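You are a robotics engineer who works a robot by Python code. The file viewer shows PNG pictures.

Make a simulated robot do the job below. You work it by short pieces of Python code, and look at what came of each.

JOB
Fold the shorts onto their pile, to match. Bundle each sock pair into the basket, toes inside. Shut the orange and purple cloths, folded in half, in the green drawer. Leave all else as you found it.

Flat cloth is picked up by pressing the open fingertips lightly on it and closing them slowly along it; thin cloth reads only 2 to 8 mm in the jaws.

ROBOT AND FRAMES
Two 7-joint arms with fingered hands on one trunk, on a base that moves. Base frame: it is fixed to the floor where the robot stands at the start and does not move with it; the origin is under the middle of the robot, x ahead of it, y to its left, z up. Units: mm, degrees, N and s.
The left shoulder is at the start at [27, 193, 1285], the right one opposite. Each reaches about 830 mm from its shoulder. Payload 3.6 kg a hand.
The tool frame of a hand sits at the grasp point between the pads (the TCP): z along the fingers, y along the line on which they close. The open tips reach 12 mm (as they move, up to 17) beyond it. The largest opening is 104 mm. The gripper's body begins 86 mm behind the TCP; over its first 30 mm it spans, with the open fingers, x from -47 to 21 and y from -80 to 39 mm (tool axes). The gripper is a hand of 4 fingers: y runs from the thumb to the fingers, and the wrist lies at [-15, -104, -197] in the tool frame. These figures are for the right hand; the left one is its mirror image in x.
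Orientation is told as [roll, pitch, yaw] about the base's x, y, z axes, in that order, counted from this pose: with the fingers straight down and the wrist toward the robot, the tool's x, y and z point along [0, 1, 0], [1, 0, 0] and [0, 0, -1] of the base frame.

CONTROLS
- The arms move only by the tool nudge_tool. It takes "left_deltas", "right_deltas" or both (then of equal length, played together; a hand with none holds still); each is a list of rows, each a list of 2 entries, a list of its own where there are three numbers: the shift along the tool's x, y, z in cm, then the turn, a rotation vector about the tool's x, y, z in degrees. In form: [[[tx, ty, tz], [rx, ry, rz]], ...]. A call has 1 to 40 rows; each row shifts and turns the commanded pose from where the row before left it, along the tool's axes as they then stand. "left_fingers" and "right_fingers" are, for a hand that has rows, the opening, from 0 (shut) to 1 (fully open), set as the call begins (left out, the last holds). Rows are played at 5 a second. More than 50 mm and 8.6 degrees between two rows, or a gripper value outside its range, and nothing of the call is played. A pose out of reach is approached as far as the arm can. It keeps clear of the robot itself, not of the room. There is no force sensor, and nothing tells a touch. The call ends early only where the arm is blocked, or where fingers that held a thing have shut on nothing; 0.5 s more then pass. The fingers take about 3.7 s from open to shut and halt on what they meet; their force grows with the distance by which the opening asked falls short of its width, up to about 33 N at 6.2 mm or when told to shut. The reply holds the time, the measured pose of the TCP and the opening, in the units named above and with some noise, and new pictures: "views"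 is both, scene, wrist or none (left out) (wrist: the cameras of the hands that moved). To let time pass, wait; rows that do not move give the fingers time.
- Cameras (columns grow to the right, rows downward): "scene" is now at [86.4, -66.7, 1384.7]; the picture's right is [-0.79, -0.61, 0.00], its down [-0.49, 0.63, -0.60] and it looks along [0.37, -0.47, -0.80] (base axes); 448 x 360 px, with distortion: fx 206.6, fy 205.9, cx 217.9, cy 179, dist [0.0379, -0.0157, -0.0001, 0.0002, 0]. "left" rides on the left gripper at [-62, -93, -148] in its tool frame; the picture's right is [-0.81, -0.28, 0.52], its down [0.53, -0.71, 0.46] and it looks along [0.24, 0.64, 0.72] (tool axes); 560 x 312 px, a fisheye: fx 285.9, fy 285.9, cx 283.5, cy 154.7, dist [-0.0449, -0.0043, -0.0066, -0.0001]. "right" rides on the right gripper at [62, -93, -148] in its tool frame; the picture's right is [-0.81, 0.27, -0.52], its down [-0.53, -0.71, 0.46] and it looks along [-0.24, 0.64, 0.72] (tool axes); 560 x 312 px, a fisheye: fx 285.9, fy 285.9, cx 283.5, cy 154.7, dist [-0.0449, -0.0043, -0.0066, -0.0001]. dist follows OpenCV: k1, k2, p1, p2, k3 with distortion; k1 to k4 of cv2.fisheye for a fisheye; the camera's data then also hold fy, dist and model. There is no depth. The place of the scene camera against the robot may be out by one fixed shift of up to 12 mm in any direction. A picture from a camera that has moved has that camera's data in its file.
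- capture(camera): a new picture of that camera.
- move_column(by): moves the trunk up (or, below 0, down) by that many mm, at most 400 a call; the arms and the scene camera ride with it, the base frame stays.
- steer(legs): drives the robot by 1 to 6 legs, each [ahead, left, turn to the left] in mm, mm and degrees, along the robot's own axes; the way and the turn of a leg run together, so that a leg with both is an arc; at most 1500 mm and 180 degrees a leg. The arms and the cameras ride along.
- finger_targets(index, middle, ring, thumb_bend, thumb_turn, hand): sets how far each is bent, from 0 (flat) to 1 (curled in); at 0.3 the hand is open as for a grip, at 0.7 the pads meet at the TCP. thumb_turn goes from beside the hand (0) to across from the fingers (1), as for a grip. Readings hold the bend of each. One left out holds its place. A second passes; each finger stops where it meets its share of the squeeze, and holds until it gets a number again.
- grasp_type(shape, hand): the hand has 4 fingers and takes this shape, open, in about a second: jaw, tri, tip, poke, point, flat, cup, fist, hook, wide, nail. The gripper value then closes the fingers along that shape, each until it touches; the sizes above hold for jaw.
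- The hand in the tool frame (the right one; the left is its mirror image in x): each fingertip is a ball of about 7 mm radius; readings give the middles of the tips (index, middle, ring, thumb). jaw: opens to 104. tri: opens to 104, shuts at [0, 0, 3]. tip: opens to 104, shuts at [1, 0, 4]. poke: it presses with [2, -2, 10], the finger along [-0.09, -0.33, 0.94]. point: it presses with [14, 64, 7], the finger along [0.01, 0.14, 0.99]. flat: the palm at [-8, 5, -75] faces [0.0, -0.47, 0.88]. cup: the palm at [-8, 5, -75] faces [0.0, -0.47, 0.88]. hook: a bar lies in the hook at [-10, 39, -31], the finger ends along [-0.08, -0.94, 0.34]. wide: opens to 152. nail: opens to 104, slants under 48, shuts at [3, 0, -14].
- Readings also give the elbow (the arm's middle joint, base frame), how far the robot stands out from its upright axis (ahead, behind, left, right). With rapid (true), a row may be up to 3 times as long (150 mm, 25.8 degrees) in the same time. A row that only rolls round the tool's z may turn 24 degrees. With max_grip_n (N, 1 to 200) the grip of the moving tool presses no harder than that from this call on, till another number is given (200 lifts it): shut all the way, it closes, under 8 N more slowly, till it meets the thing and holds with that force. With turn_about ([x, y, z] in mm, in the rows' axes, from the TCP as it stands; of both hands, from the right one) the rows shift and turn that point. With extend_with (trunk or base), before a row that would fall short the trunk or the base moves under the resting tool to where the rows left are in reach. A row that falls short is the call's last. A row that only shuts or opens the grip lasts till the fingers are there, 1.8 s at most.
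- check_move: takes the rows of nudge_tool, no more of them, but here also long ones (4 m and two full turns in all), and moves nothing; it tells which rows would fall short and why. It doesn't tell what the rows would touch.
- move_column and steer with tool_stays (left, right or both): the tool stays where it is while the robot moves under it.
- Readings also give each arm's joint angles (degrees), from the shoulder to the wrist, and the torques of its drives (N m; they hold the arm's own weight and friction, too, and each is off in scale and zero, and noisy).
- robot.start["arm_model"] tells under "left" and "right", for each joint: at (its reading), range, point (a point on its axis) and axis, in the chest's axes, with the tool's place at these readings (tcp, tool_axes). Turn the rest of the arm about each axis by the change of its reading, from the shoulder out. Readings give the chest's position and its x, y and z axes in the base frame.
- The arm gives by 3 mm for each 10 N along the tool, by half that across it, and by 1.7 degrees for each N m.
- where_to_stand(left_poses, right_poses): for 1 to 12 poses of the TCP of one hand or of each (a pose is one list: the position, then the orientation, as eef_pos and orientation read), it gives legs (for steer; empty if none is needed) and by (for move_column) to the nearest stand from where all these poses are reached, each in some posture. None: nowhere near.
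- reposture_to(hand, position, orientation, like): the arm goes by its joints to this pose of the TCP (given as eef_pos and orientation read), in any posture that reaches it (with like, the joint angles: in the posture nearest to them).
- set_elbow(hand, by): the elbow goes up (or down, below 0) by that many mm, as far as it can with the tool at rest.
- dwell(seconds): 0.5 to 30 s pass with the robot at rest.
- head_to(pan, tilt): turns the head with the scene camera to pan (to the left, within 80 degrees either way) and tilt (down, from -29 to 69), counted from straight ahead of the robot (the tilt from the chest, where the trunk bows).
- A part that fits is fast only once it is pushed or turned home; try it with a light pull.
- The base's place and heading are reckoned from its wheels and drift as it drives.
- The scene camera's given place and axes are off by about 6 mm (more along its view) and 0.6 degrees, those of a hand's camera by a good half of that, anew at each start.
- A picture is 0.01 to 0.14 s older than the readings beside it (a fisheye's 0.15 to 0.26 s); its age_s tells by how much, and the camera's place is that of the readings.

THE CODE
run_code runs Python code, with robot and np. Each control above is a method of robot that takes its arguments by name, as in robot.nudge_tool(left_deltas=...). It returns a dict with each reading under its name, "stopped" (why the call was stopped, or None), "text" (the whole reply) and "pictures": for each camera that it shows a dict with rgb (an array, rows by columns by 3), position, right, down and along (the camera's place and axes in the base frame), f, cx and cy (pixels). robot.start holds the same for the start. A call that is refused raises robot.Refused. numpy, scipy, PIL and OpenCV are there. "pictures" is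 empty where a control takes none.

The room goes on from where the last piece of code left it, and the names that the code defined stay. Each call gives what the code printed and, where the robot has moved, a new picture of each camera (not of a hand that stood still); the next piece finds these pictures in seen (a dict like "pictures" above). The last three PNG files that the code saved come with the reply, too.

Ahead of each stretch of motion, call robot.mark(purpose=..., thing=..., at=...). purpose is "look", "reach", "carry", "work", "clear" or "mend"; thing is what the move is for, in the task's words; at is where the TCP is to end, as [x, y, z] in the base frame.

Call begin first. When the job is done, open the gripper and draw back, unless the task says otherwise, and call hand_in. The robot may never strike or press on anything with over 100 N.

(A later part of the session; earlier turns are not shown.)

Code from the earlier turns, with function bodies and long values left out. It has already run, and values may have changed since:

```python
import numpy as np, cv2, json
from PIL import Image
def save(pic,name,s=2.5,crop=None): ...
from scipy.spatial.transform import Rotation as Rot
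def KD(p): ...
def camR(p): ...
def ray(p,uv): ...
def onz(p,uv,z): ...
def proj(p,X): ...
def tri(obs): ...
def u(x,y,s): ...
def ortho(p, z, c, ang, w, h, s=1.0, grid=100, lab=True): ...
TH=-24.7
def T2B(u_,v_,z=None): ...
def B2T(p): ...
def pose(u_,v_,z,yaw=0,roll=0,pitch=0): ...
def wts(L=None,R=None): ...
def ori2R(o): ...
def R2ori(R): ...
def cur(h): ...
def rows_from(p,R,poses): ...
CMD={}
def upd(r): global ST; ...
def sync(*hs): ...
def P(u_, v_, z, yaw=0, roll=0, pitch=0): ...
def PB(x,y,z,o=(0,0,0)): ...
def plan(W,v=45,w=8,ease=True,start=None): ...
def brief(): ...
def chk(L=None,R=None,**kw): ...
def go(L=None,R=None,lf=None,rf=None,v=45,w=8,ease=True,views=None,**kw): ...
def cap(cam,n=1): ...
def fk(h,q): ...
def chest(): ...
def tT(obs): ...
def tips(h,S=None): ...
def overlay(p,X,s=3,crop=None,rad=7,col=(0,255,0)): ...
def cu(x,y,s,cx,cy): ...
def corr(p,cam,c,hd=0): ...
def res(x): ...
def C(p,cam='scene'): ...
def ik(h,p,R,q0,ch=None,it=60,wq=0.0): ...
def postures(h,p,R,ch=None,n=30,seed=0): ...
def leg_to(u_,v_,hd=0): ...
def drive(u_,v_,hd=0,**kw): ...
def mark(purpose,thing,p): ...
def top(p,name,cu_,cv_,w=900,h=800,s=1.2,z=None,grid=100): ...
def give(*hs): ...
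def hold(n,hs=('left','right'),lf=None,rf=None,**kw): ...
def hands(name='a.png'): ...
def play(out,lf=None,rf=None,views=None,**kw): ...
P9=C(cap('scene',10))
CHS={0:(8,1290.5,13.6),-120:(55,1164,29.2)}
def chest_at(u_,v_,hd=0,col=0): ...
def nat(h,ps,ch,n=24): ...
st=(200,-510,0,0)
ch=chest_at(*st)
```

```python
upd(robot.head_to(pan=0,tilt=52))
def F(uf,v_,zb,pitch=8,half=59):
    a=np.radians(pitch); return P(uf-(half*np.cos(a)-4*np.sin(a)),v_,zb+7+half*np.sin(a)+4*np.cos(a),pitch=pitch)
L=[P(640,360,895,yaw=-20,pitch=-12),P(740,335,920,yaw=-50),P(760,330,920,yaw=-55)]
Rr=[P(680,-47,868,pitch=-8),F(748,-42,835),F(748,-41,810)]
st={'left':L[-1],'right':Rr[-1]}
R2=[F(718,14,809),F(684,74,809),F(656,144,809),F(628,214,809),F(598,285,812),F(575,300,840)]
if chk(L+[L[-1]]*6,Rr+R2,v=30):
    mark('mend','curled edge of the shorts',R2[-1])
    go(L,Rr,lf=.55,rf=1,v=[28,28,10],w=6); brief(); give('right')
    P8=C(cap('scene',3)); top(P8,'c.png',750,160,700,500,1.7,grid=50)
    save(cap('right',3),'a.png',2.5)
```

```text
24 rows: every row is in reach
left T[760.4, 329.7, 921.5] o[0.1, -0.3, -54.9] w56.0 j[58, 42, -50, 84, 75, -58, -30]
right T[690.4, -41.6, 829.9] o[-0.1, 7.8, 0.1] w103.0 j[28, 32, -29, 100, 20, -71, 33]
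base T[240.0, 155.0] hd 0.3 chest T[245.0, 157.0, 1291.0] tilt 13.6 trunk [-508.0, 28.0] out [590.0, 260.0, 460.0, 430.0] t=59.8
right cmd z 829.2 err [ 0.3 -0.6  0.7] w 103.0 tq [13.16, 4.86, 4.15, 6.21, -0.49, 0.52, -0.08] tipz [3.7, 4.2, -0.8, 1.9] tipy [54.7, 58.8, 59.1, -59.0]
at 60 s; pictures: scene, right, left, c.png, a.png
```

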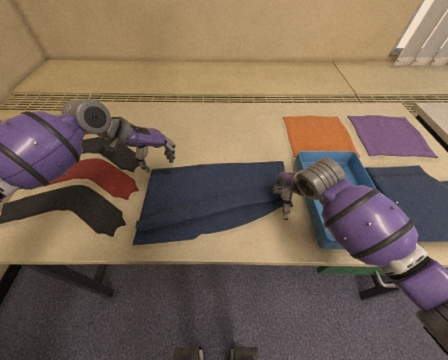

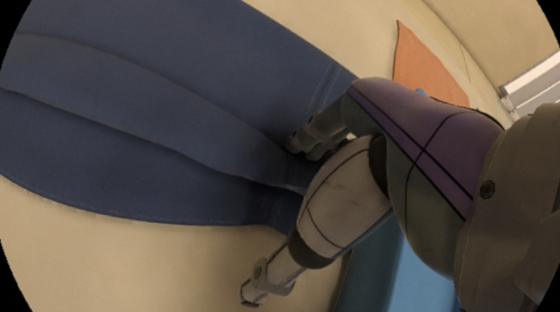

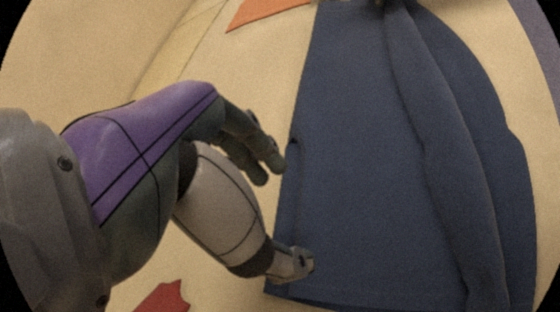

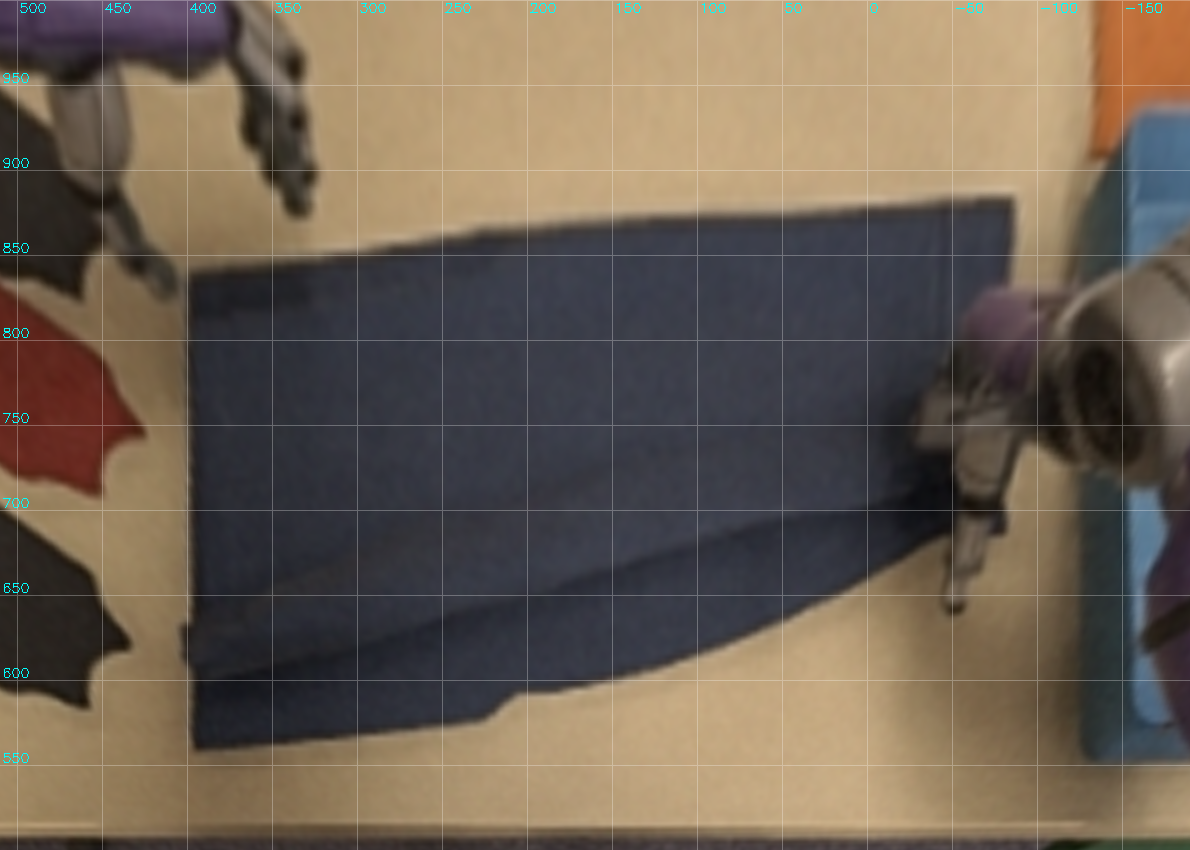

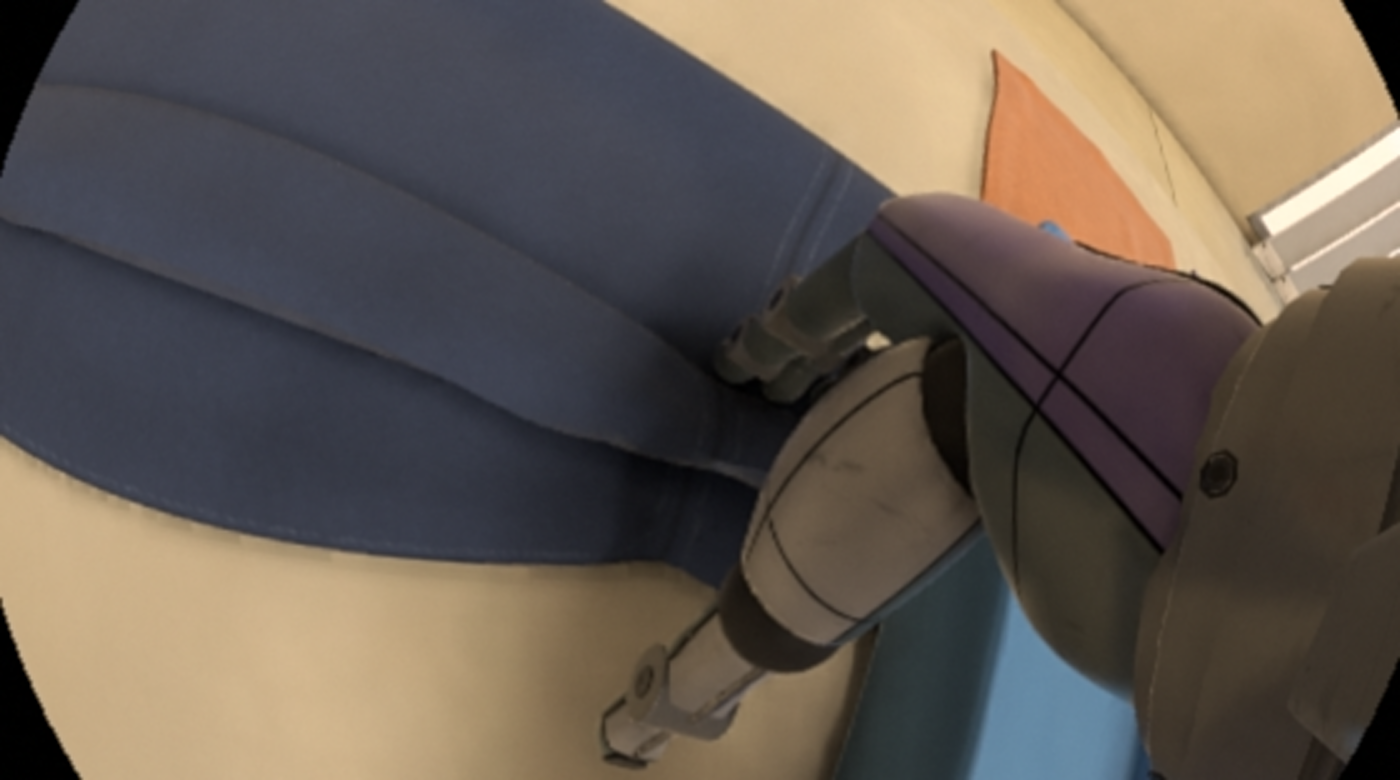

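```python
a=cap('left',10); 
def enh(im,g=2.2): return np.clip((im.astype(float)-15)*g,0,255).astype(np.uint8)
save(enh(a['rgb']),'a.png',4,crop=(260,0,560,312))
b=cap('right',6); save(enh(b['rgb']),'b.png',4,crop=(0,0,340,260))
```

```text
at 60 s; pictures: a.png, b.png
```

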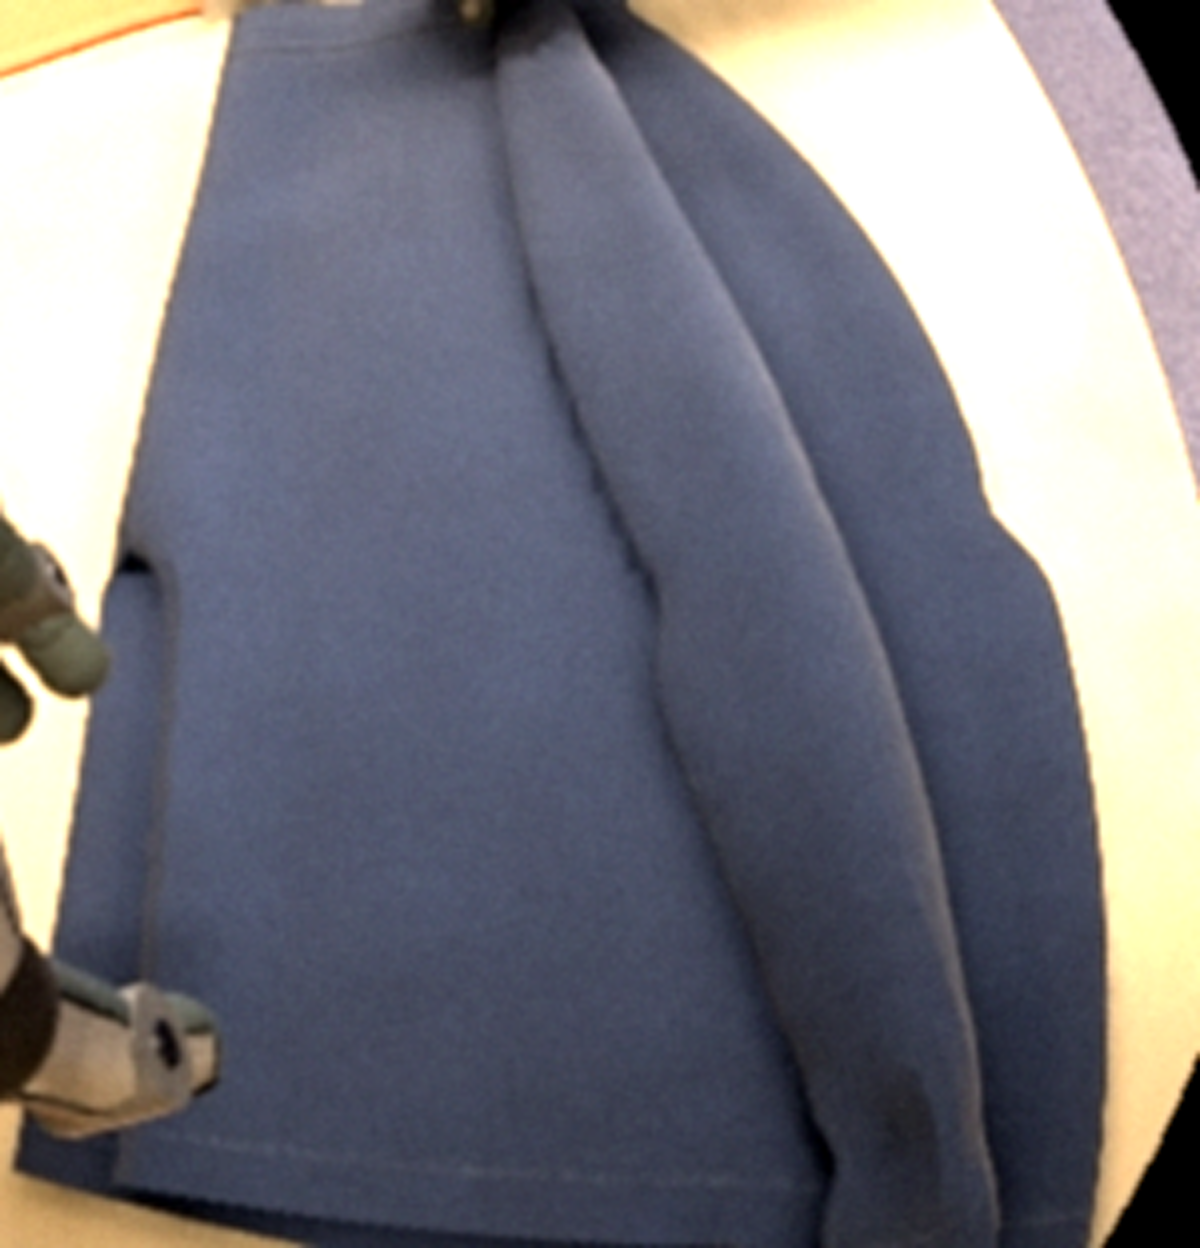

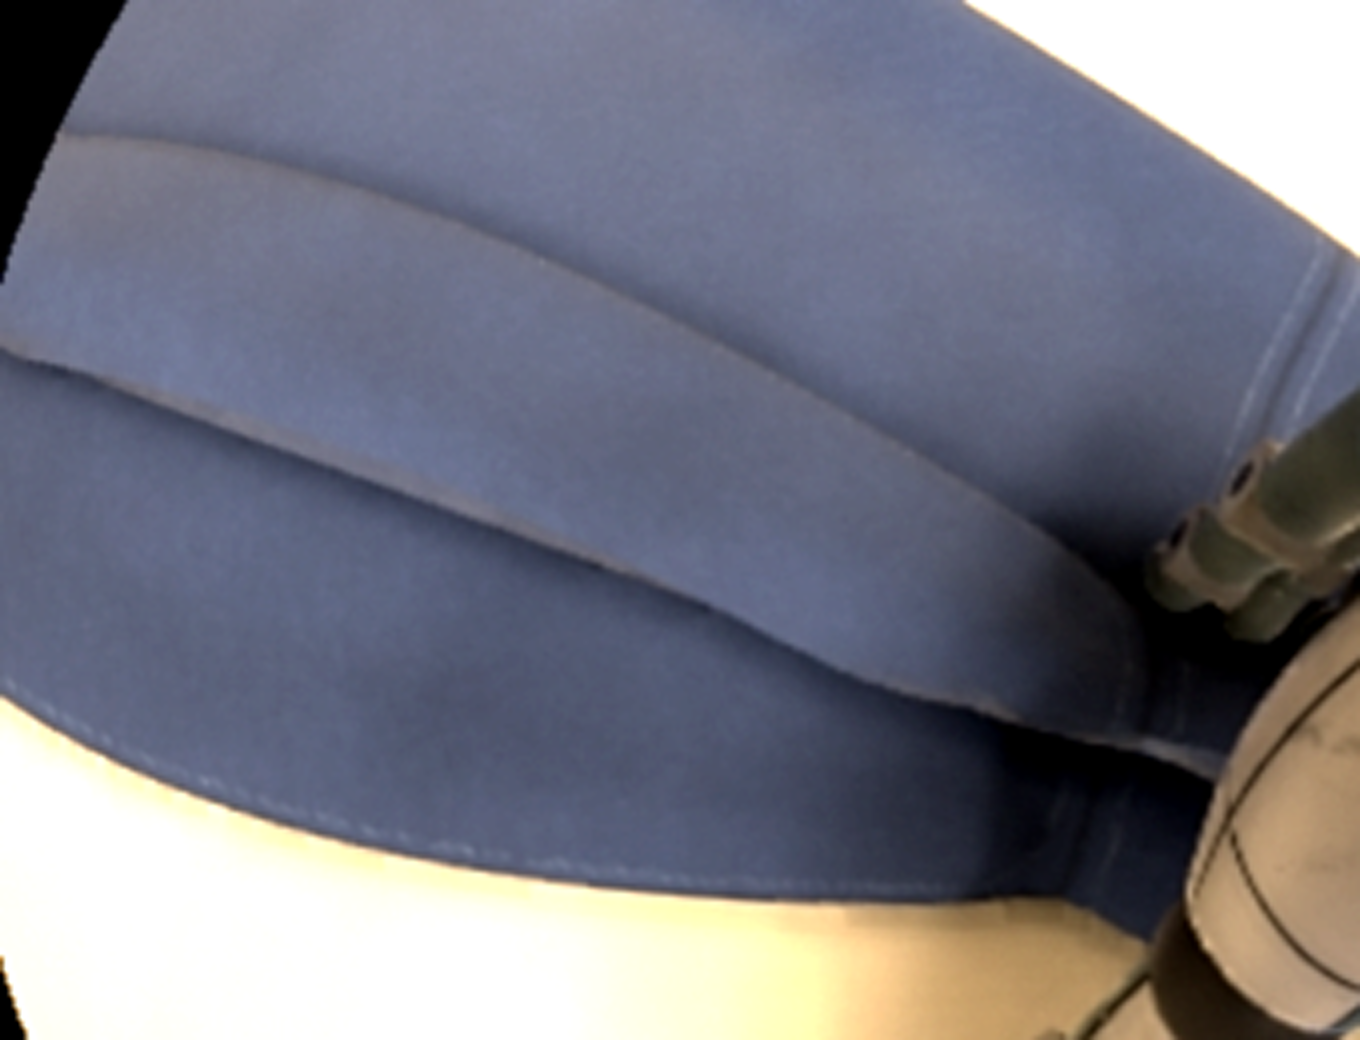

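```python
mark('mend','curled edge of the shorts',F(660,110,808))
go(R=[F(735,-40,807.5),F(708,-25,807.5),F(686,25,807.5),F(662,100,807.5)],v=11,ease=False); give('right')
a=cap('left',6); save(enh(a['rgb'],1.8),'a.png',3.5,crop=(260,0,560,312))
b=cap('right',6); save(enh(b['rgb'],1.8),'b.png',3.5,crop=(0,0,340,312))
```

```text
right cmd z 826.7 err [ 0.6 -0.3  1.5] w 103.9 tq [11.0, 0.05, 2.33, 6.6, -0.39, 0.52, -0.07] tipz [2.7, 4.2, -0.8, 1.9] tipy [59.7, 58.8, 59.1, -59.0]
at 64 s; pictures: scene, right, a.png, b.png
```

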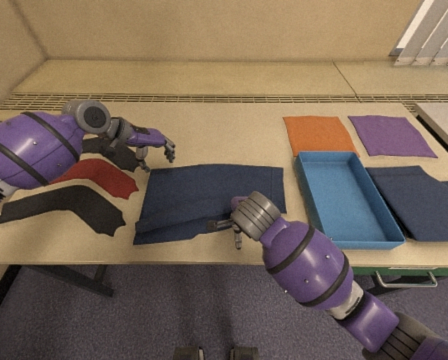

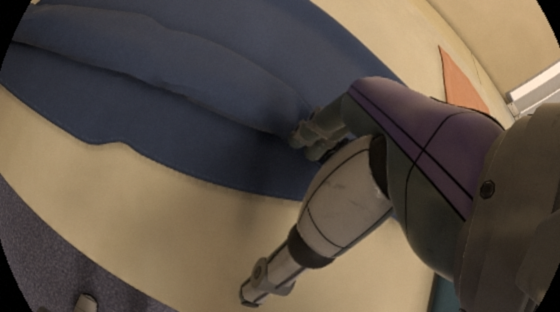

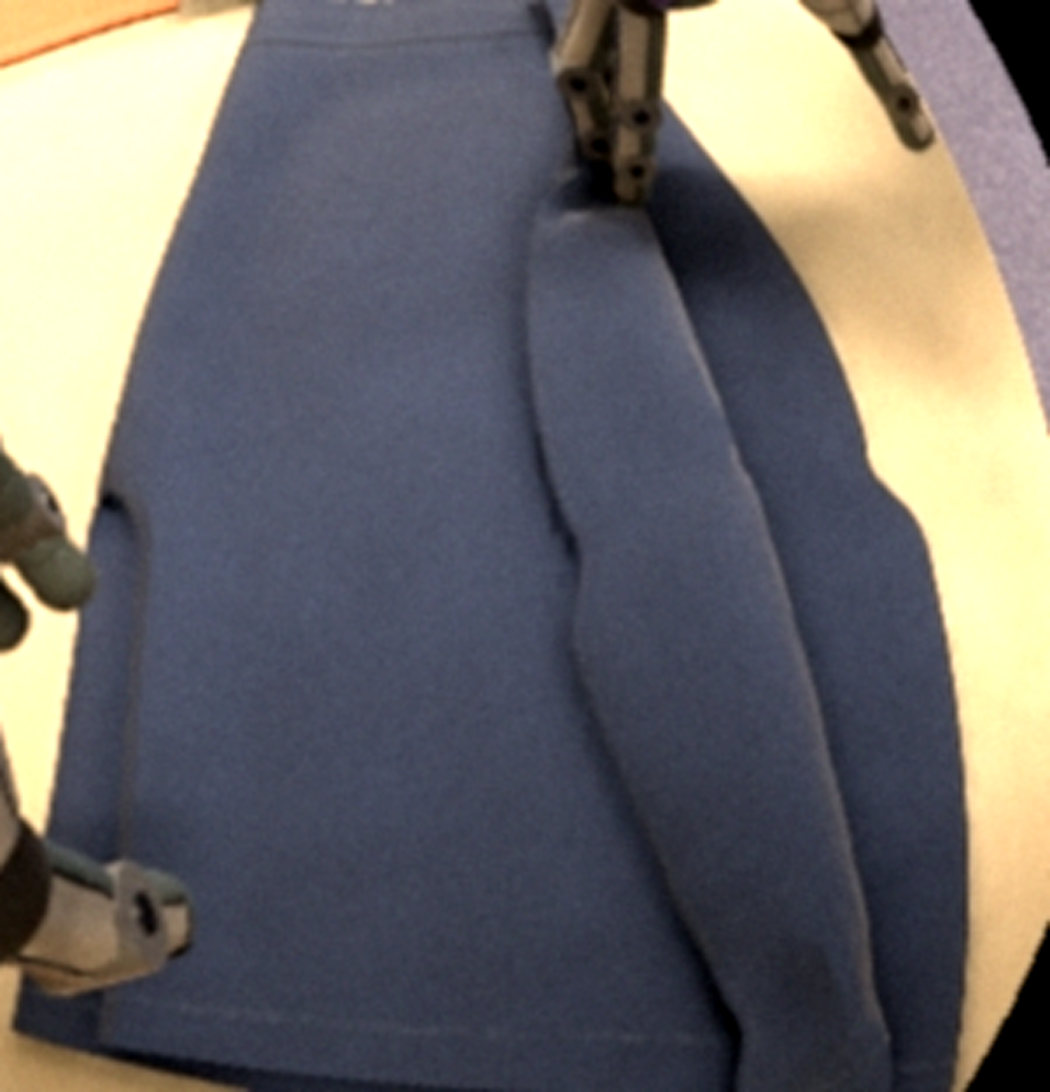

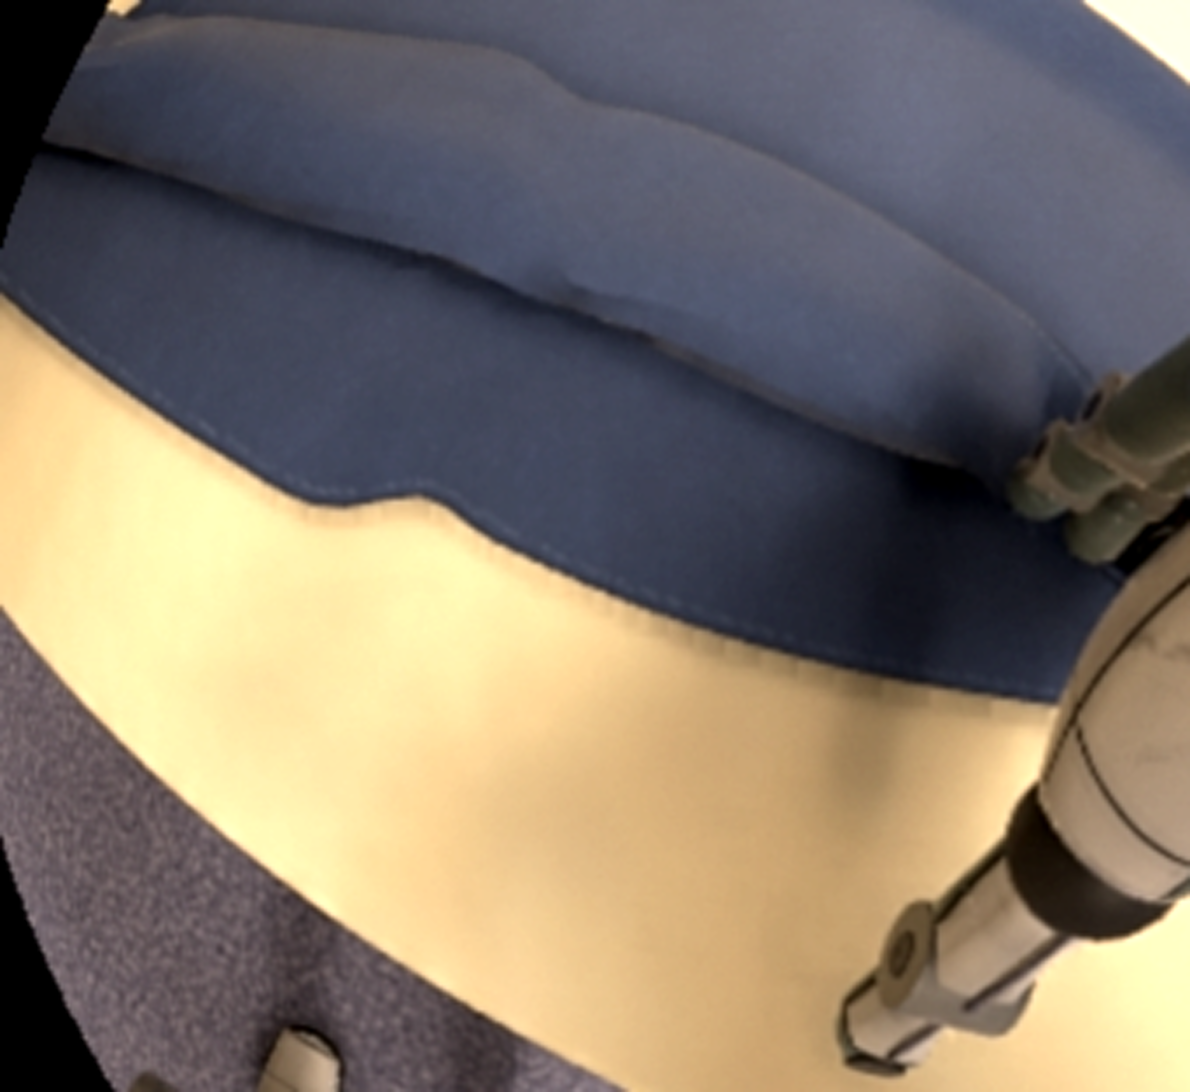

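```python
mark('mend','curled edge of the shorts',P(617,96,880))
go(R=[F(662,102,830),F(690,125,860)],v=25)
drive(315,290,-22)
upd(robot.head_to(pan=8,tilt=58))
P8=C(cap('scene',6)); top(P8,'c.png',750,160,700,500,1.7,grid=50)
b=C(cap('right',6),'right'); a=C(cap('left',6),'left')
Image.fromarray(enh(ortho(b,806,T2B(720,200),TH,560,400,2,50),1.6)).save('b.png');Image.fromarray(enh(ortho(a,806,T2B(720,160),TH,560,400,2,50),1.6)).save('a.png')
```

```text
stopped None
left T[865.7, 255.8, 921.2] o[0.2, -0.3, -77.4] w56.0 j[58, 42, -50, 84, 75, -58, -30]
right T[668.6, 114.8, 880.0] o[-0.1, 7.8, -22.5] w103.9 j[28, 13, -41, 113, 0, -94, 43]
base T[316.0, 295.0] hd -22.2 chest T[323.0, 294.0, 1291.0] tilt 13.7 trunk [-508.0, 28.0] out [590.0, 260.0, 460.0, 320.0] t=67.2
at 68 s; pictures: scene, right, left, c.png, b.png, a.png
```

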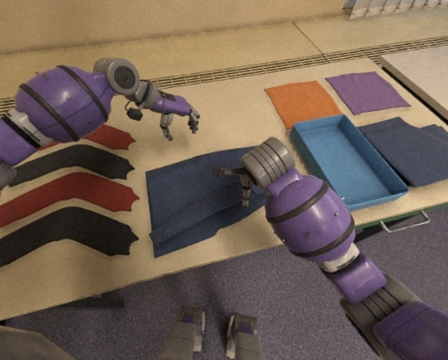

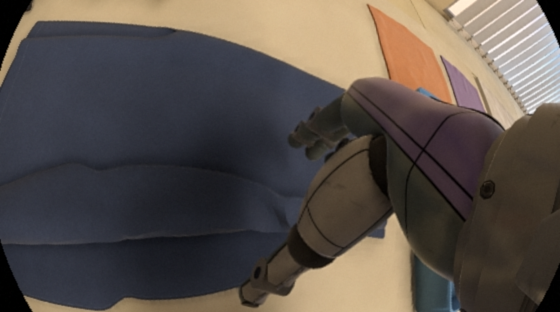

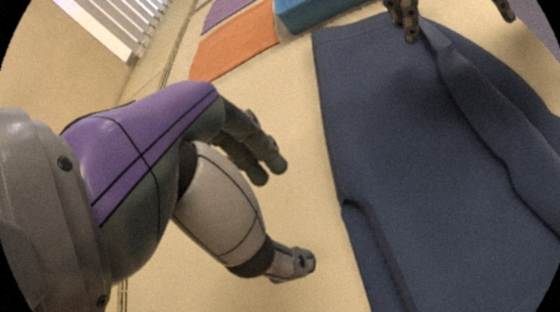

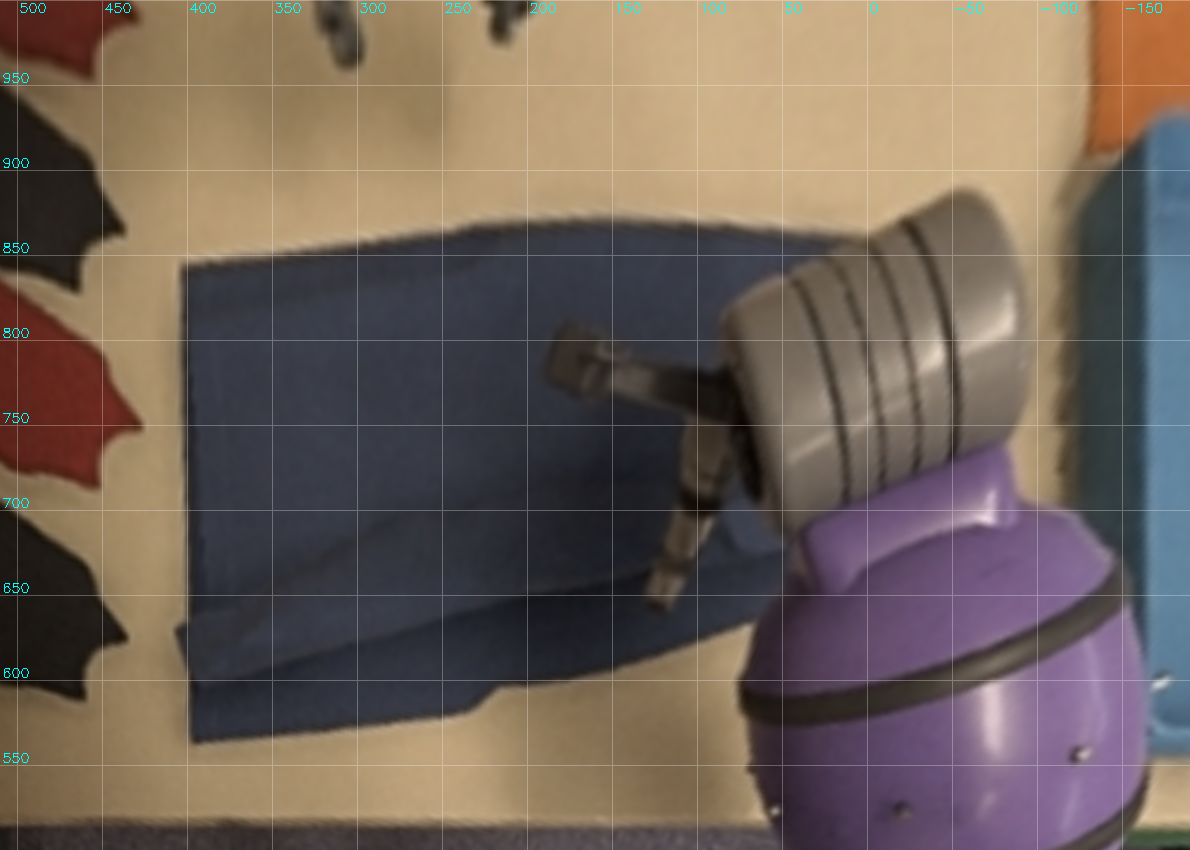

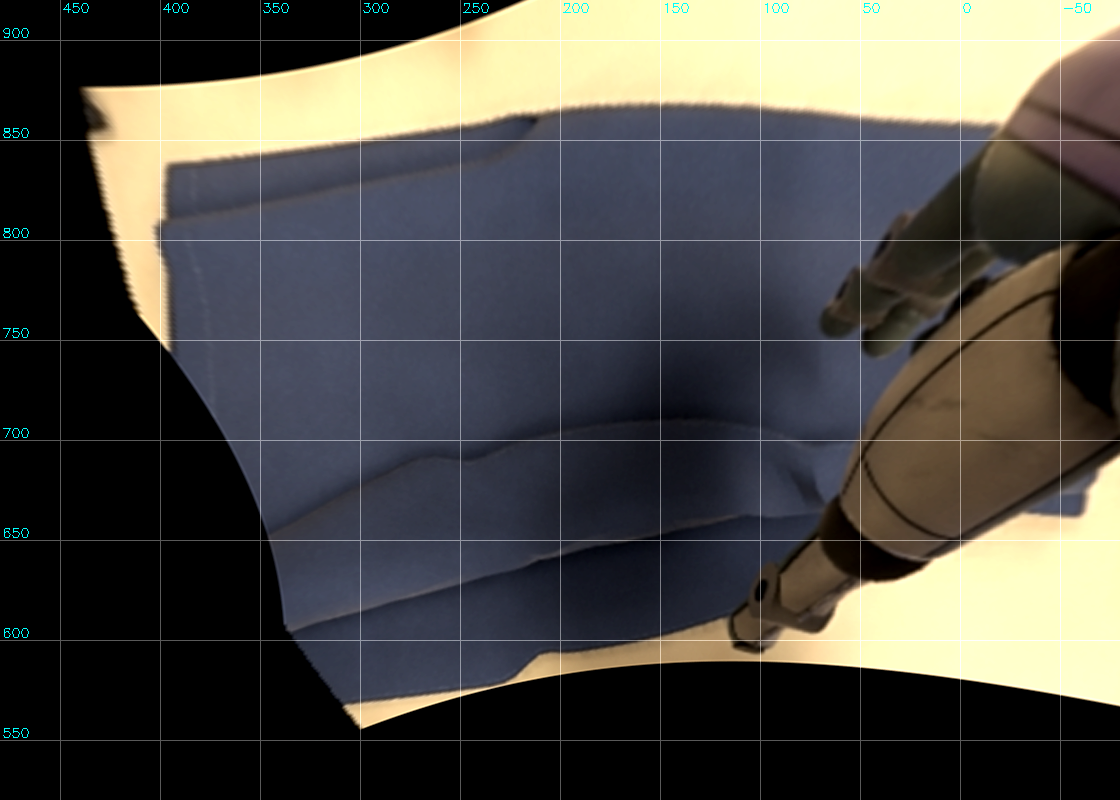

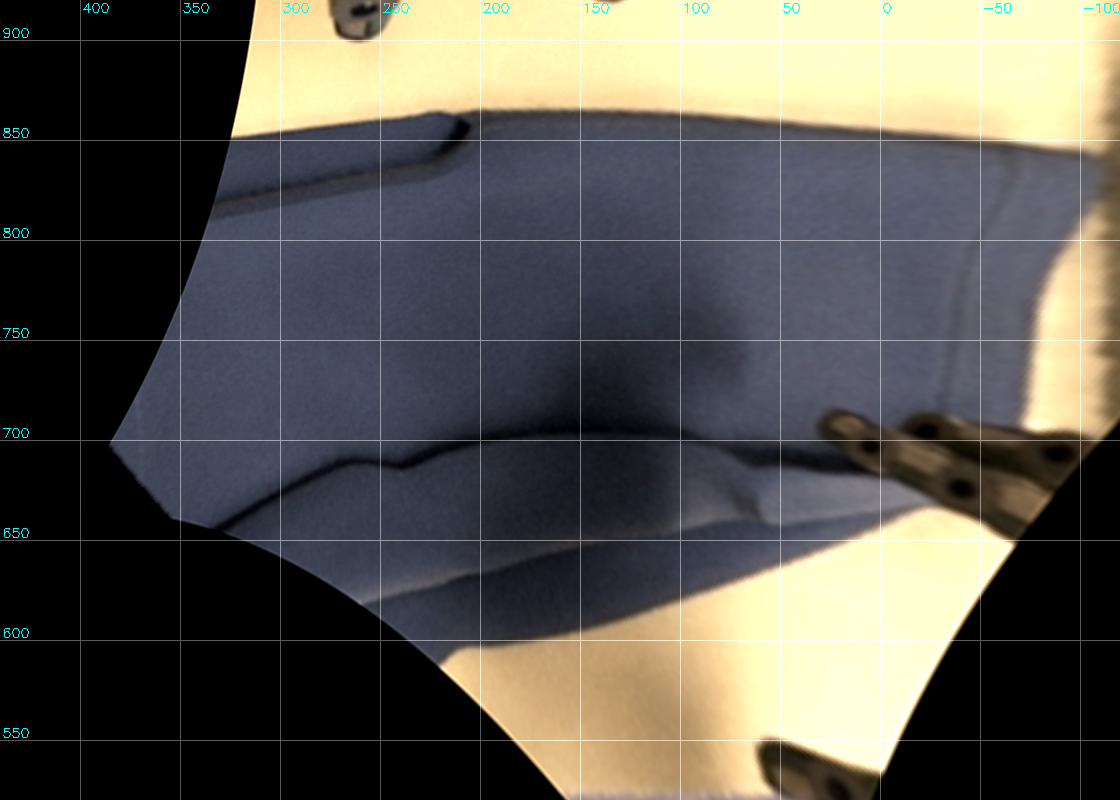

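```python
def F2(uf,v_,zb,pitch=12): return F(uf,v_,zb,pitch,35.5)
L=[P(838,200,870,yaw=-88),P(828,180,832,yaw=-90),P(828,180,812,yaw=-90)]
Rr=[F2(702,160,845),F2(698,172,822),F2(698,172,805)]
if chk(L+[L[-1]],Rr+[F2(575,172,805)],v=30):
    mark('mend','curled edge of the shorts',Rr[-1])
    go(L,Rr,rf=.55,v=[18,14,6],w=5); give(); brief()
    b=cap('right',6); save(enh(b['rgb'],1.8),'b.png',3.5,crop=(0,0,400,312))
```

```text
11 rows: every row is in reach
left cmd z 812.0 err [-0.6 -1.1  3.3] w 56.6 tq [13.02, 3.32, 3.03, 2.13, -0.23, 0.31, 0.14] tipz [4.1, 4.1, 0.5, 3.0] tipy [36.4, 35.2, 35.9, -36.4]
right cmd z 823.3 err [-0.   0.   1.1] w 57.4 tq [9.62, -0.87, 2.11, 5.95, -0.08, 0.21, -0.04] tipz [4.2, 3.3, -0.1, 3.3] tipy [35.3, 35.5, 37.3, -35.9]
left T[827.4, 178.9, 815.3] o[0.0, -0.5, -90.1] w56.6 j[56, 25, -55, 63, 77, -52, -51]
right T[664.1, 172.0, 824.4] o[0.1, 11.6, 0.1] w57.4 j[29, 12, -48, 103, 8, -81, 28]
base T[316.0, 296.0] hd -22.2 chest T[322.0, 294.0, 1291.0] tilt 13.6 trunk [-508.0, 28.0] out [580.0, 260.0, 380.0, 310.0] t=71.3
at 71 s; pictures: scene, right, left, b.png
```

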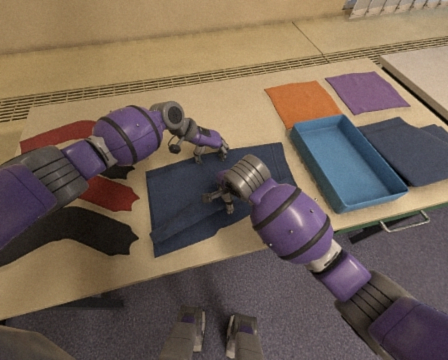

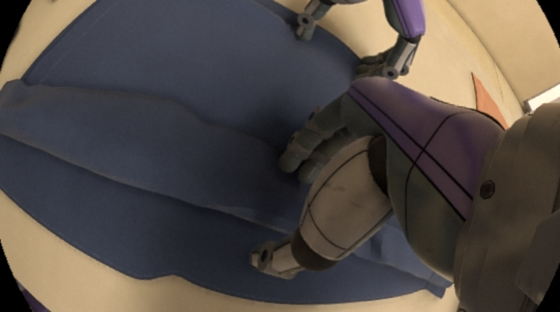

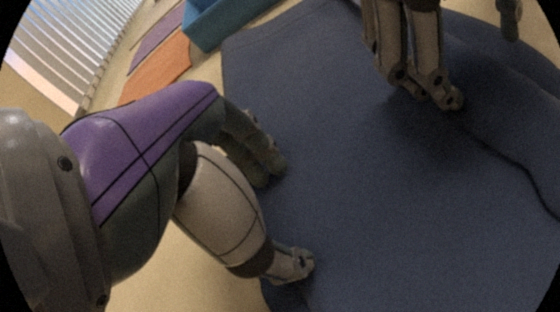

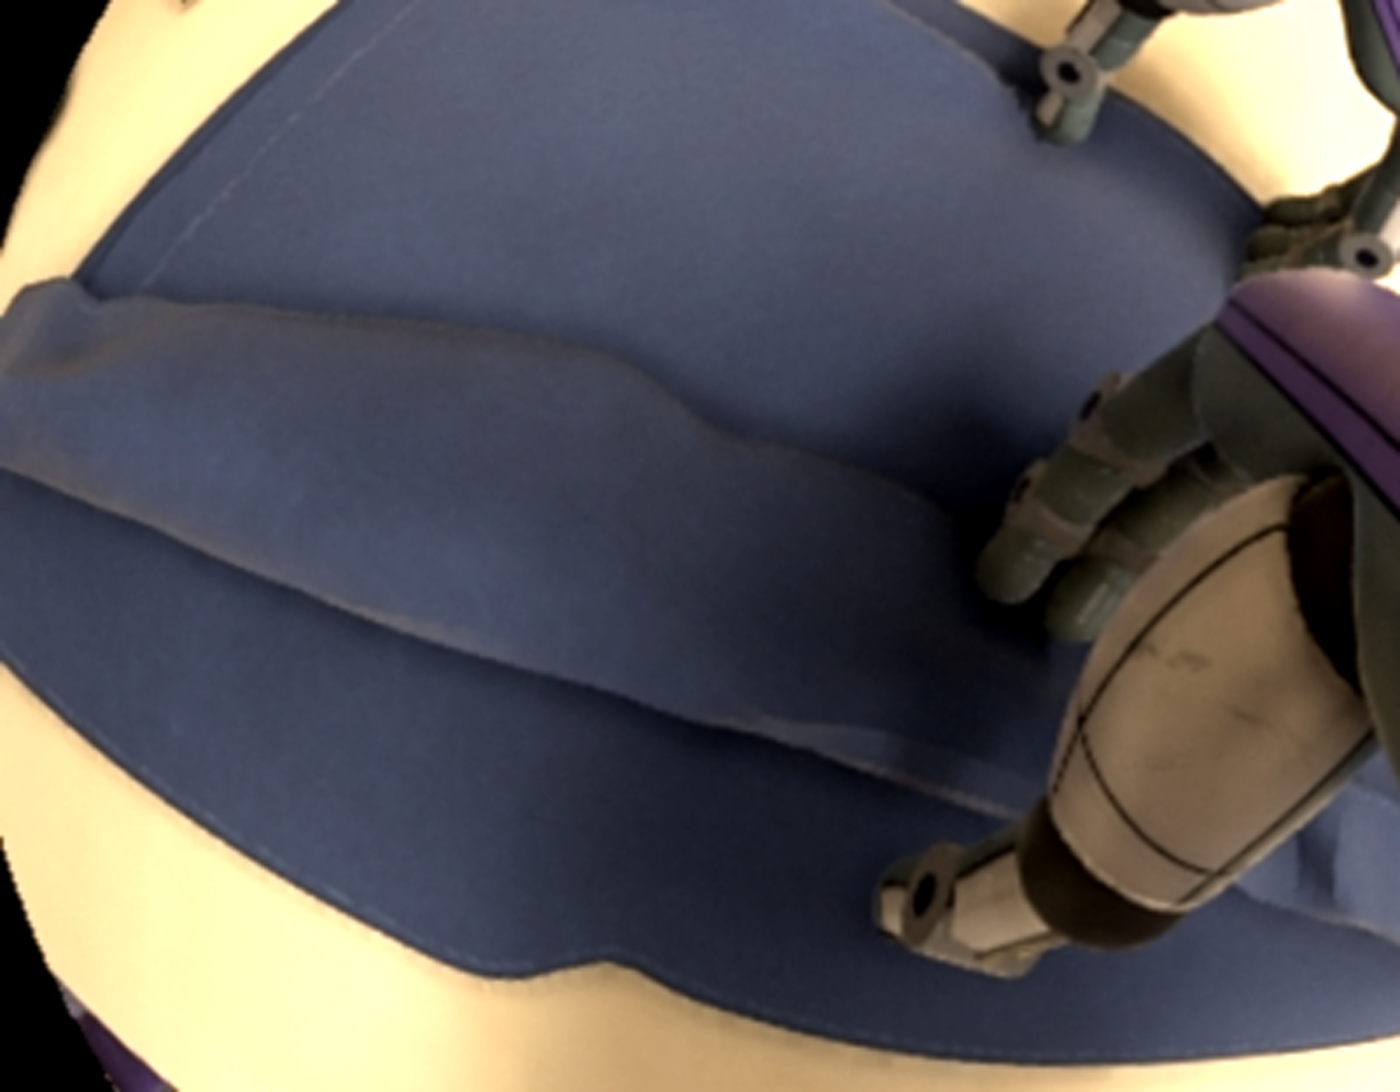

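```python
mark('mend','curled edge of the shorts',F2(635,172,804))
go(R=[F2(695,172,804),F2(635,170,804)],v=8,ease=False); give()
b=cap('right',6); save(enh(b['rgb'],1.8),'b.png',3,crop=(0,0,400,312))
a=cap('left',6); save(enh(a['rgb'],1.8),'a.png',3.5,crop=(260,0,560,312))
```

```text
left cmd z 812.0 err [-0.7 -1.5  3.2] w 39.9 tq [14.38, 3.63, 3.21, 1.34, -0.42, 0.21, 0.08] tipz [3.9, 3.5, 0.2, 3.6] tipy [26.0, 27.8, 23.7, -26.7]
right cmd z 822.3 err [2.6 0.4 2.1] w 58.5 tq [5.47, 1.17, 1.44, 5.15, 0.58, -0.53, -0.13] tipz [3.8, 3.3, 0.1, 3.3] tipy [35.9, 35.5, 35.8, -35.9]
at 74 s; pictures: scene, right, left, b.png, a.png
```

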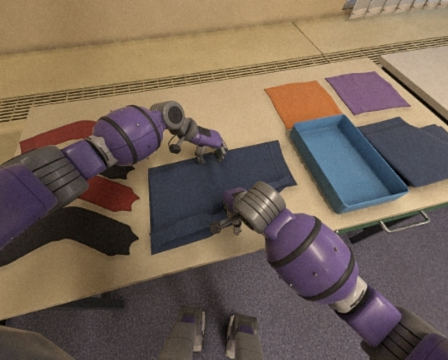

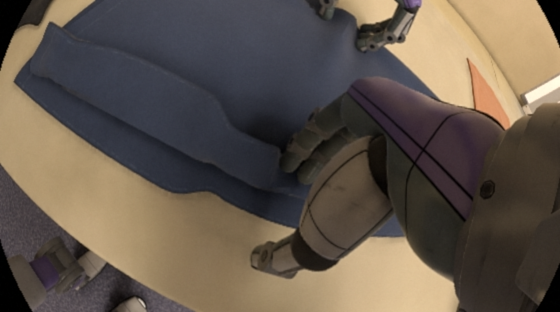

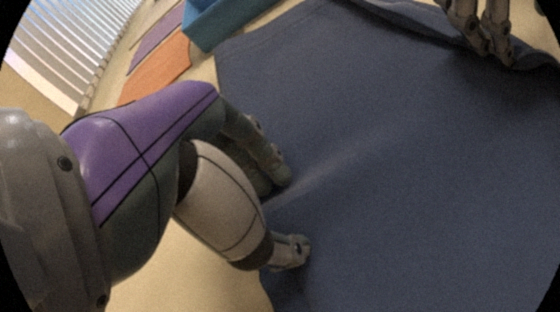

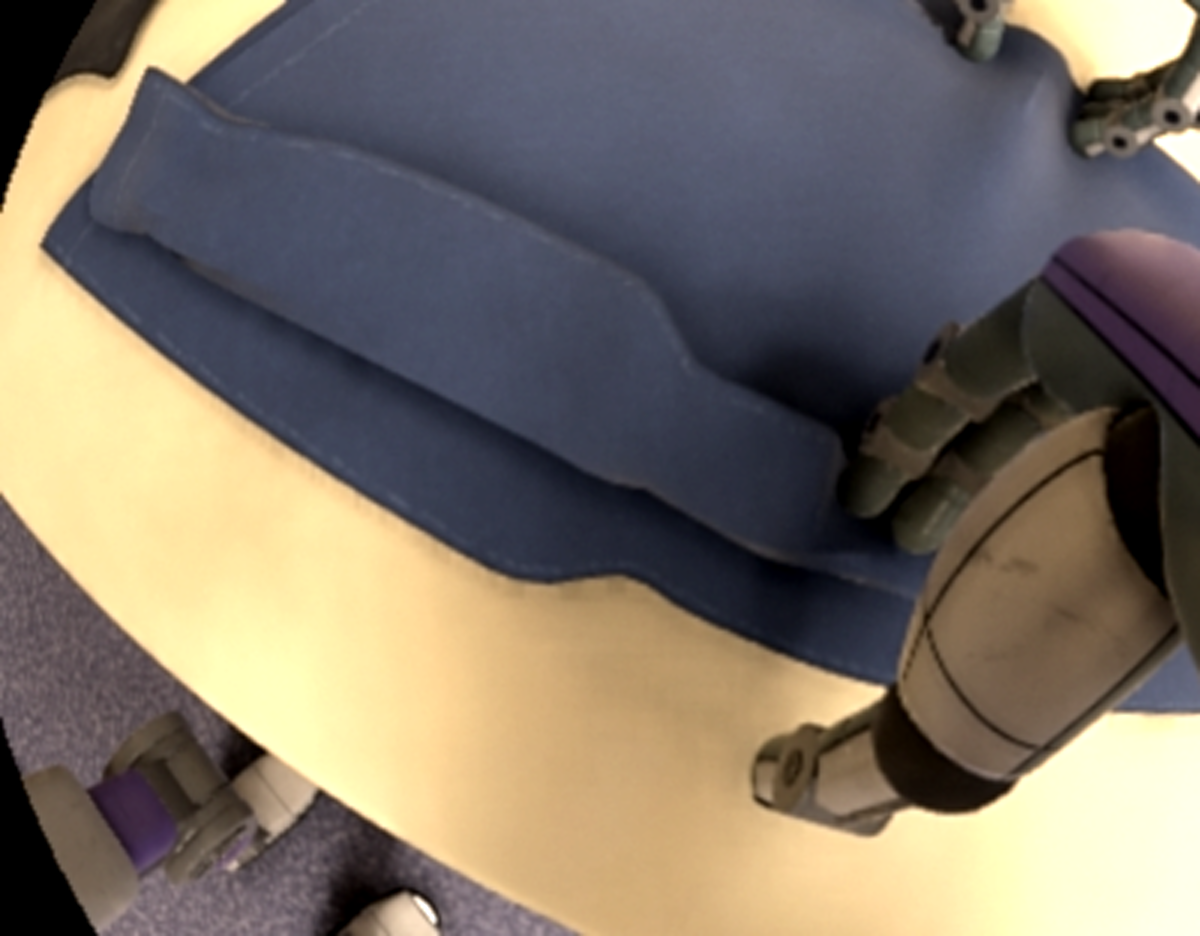

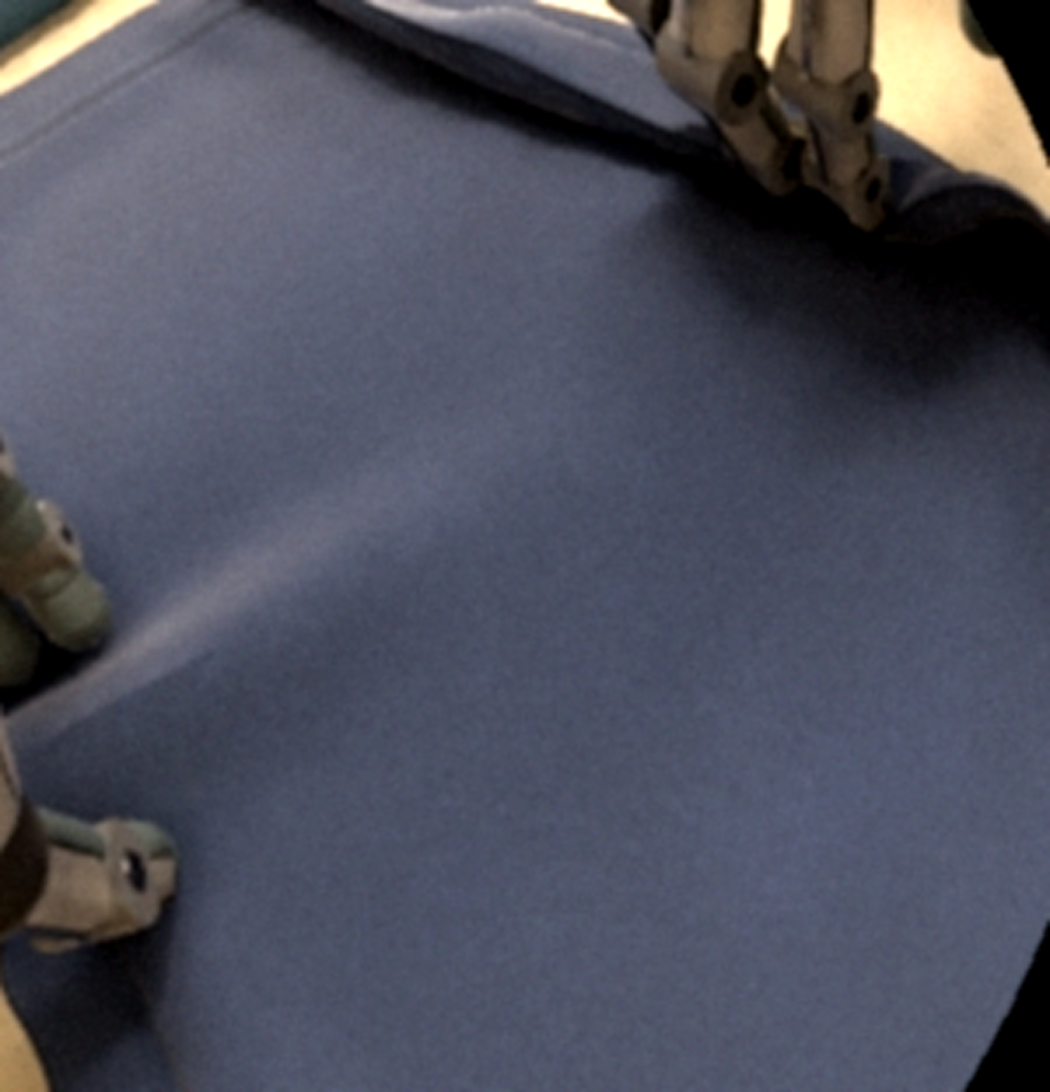

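```python
mark('mend','curled edge of the shorts',F2(572,170,803))
go(R=[F2(600,169,803.5),F2(574,168,803)],v=8,ease=False); give()
b=cap('right',6); save(enh(b['rgb'],1.8),'b.png',3,crop=(0,0,400,312))
P8=C(cap('scene',6)); Image.fromarray(enh(ortho(P8,805,T2B(720,160),TH,600,450,2,50),1.5)).save('c.png')
```

```text
left cmd z 812.0 err [-0.4 -1.5  3.4] w 35.9 tq [13.42, 3.18, 3.54, 1.59, -0.28, 0.28, 0.09] tipz [4.3, 4.1, -0.2, 3.6] tipy [24.2, 25.3, 18.7, -26.7]
right cmd z 821.3 err [ 0.  -0.  -0.3] w 57.8 tq [6.27, 1.11, 2.08, 7.08, -0.47, 0.45, -0.08] tipz [3.8, 3.3, 0.1, 2.6] tipy [35.9, 35.5, 35.8, -37.4]
at 76 s; pictures: scene, right, b.png, c.png
```

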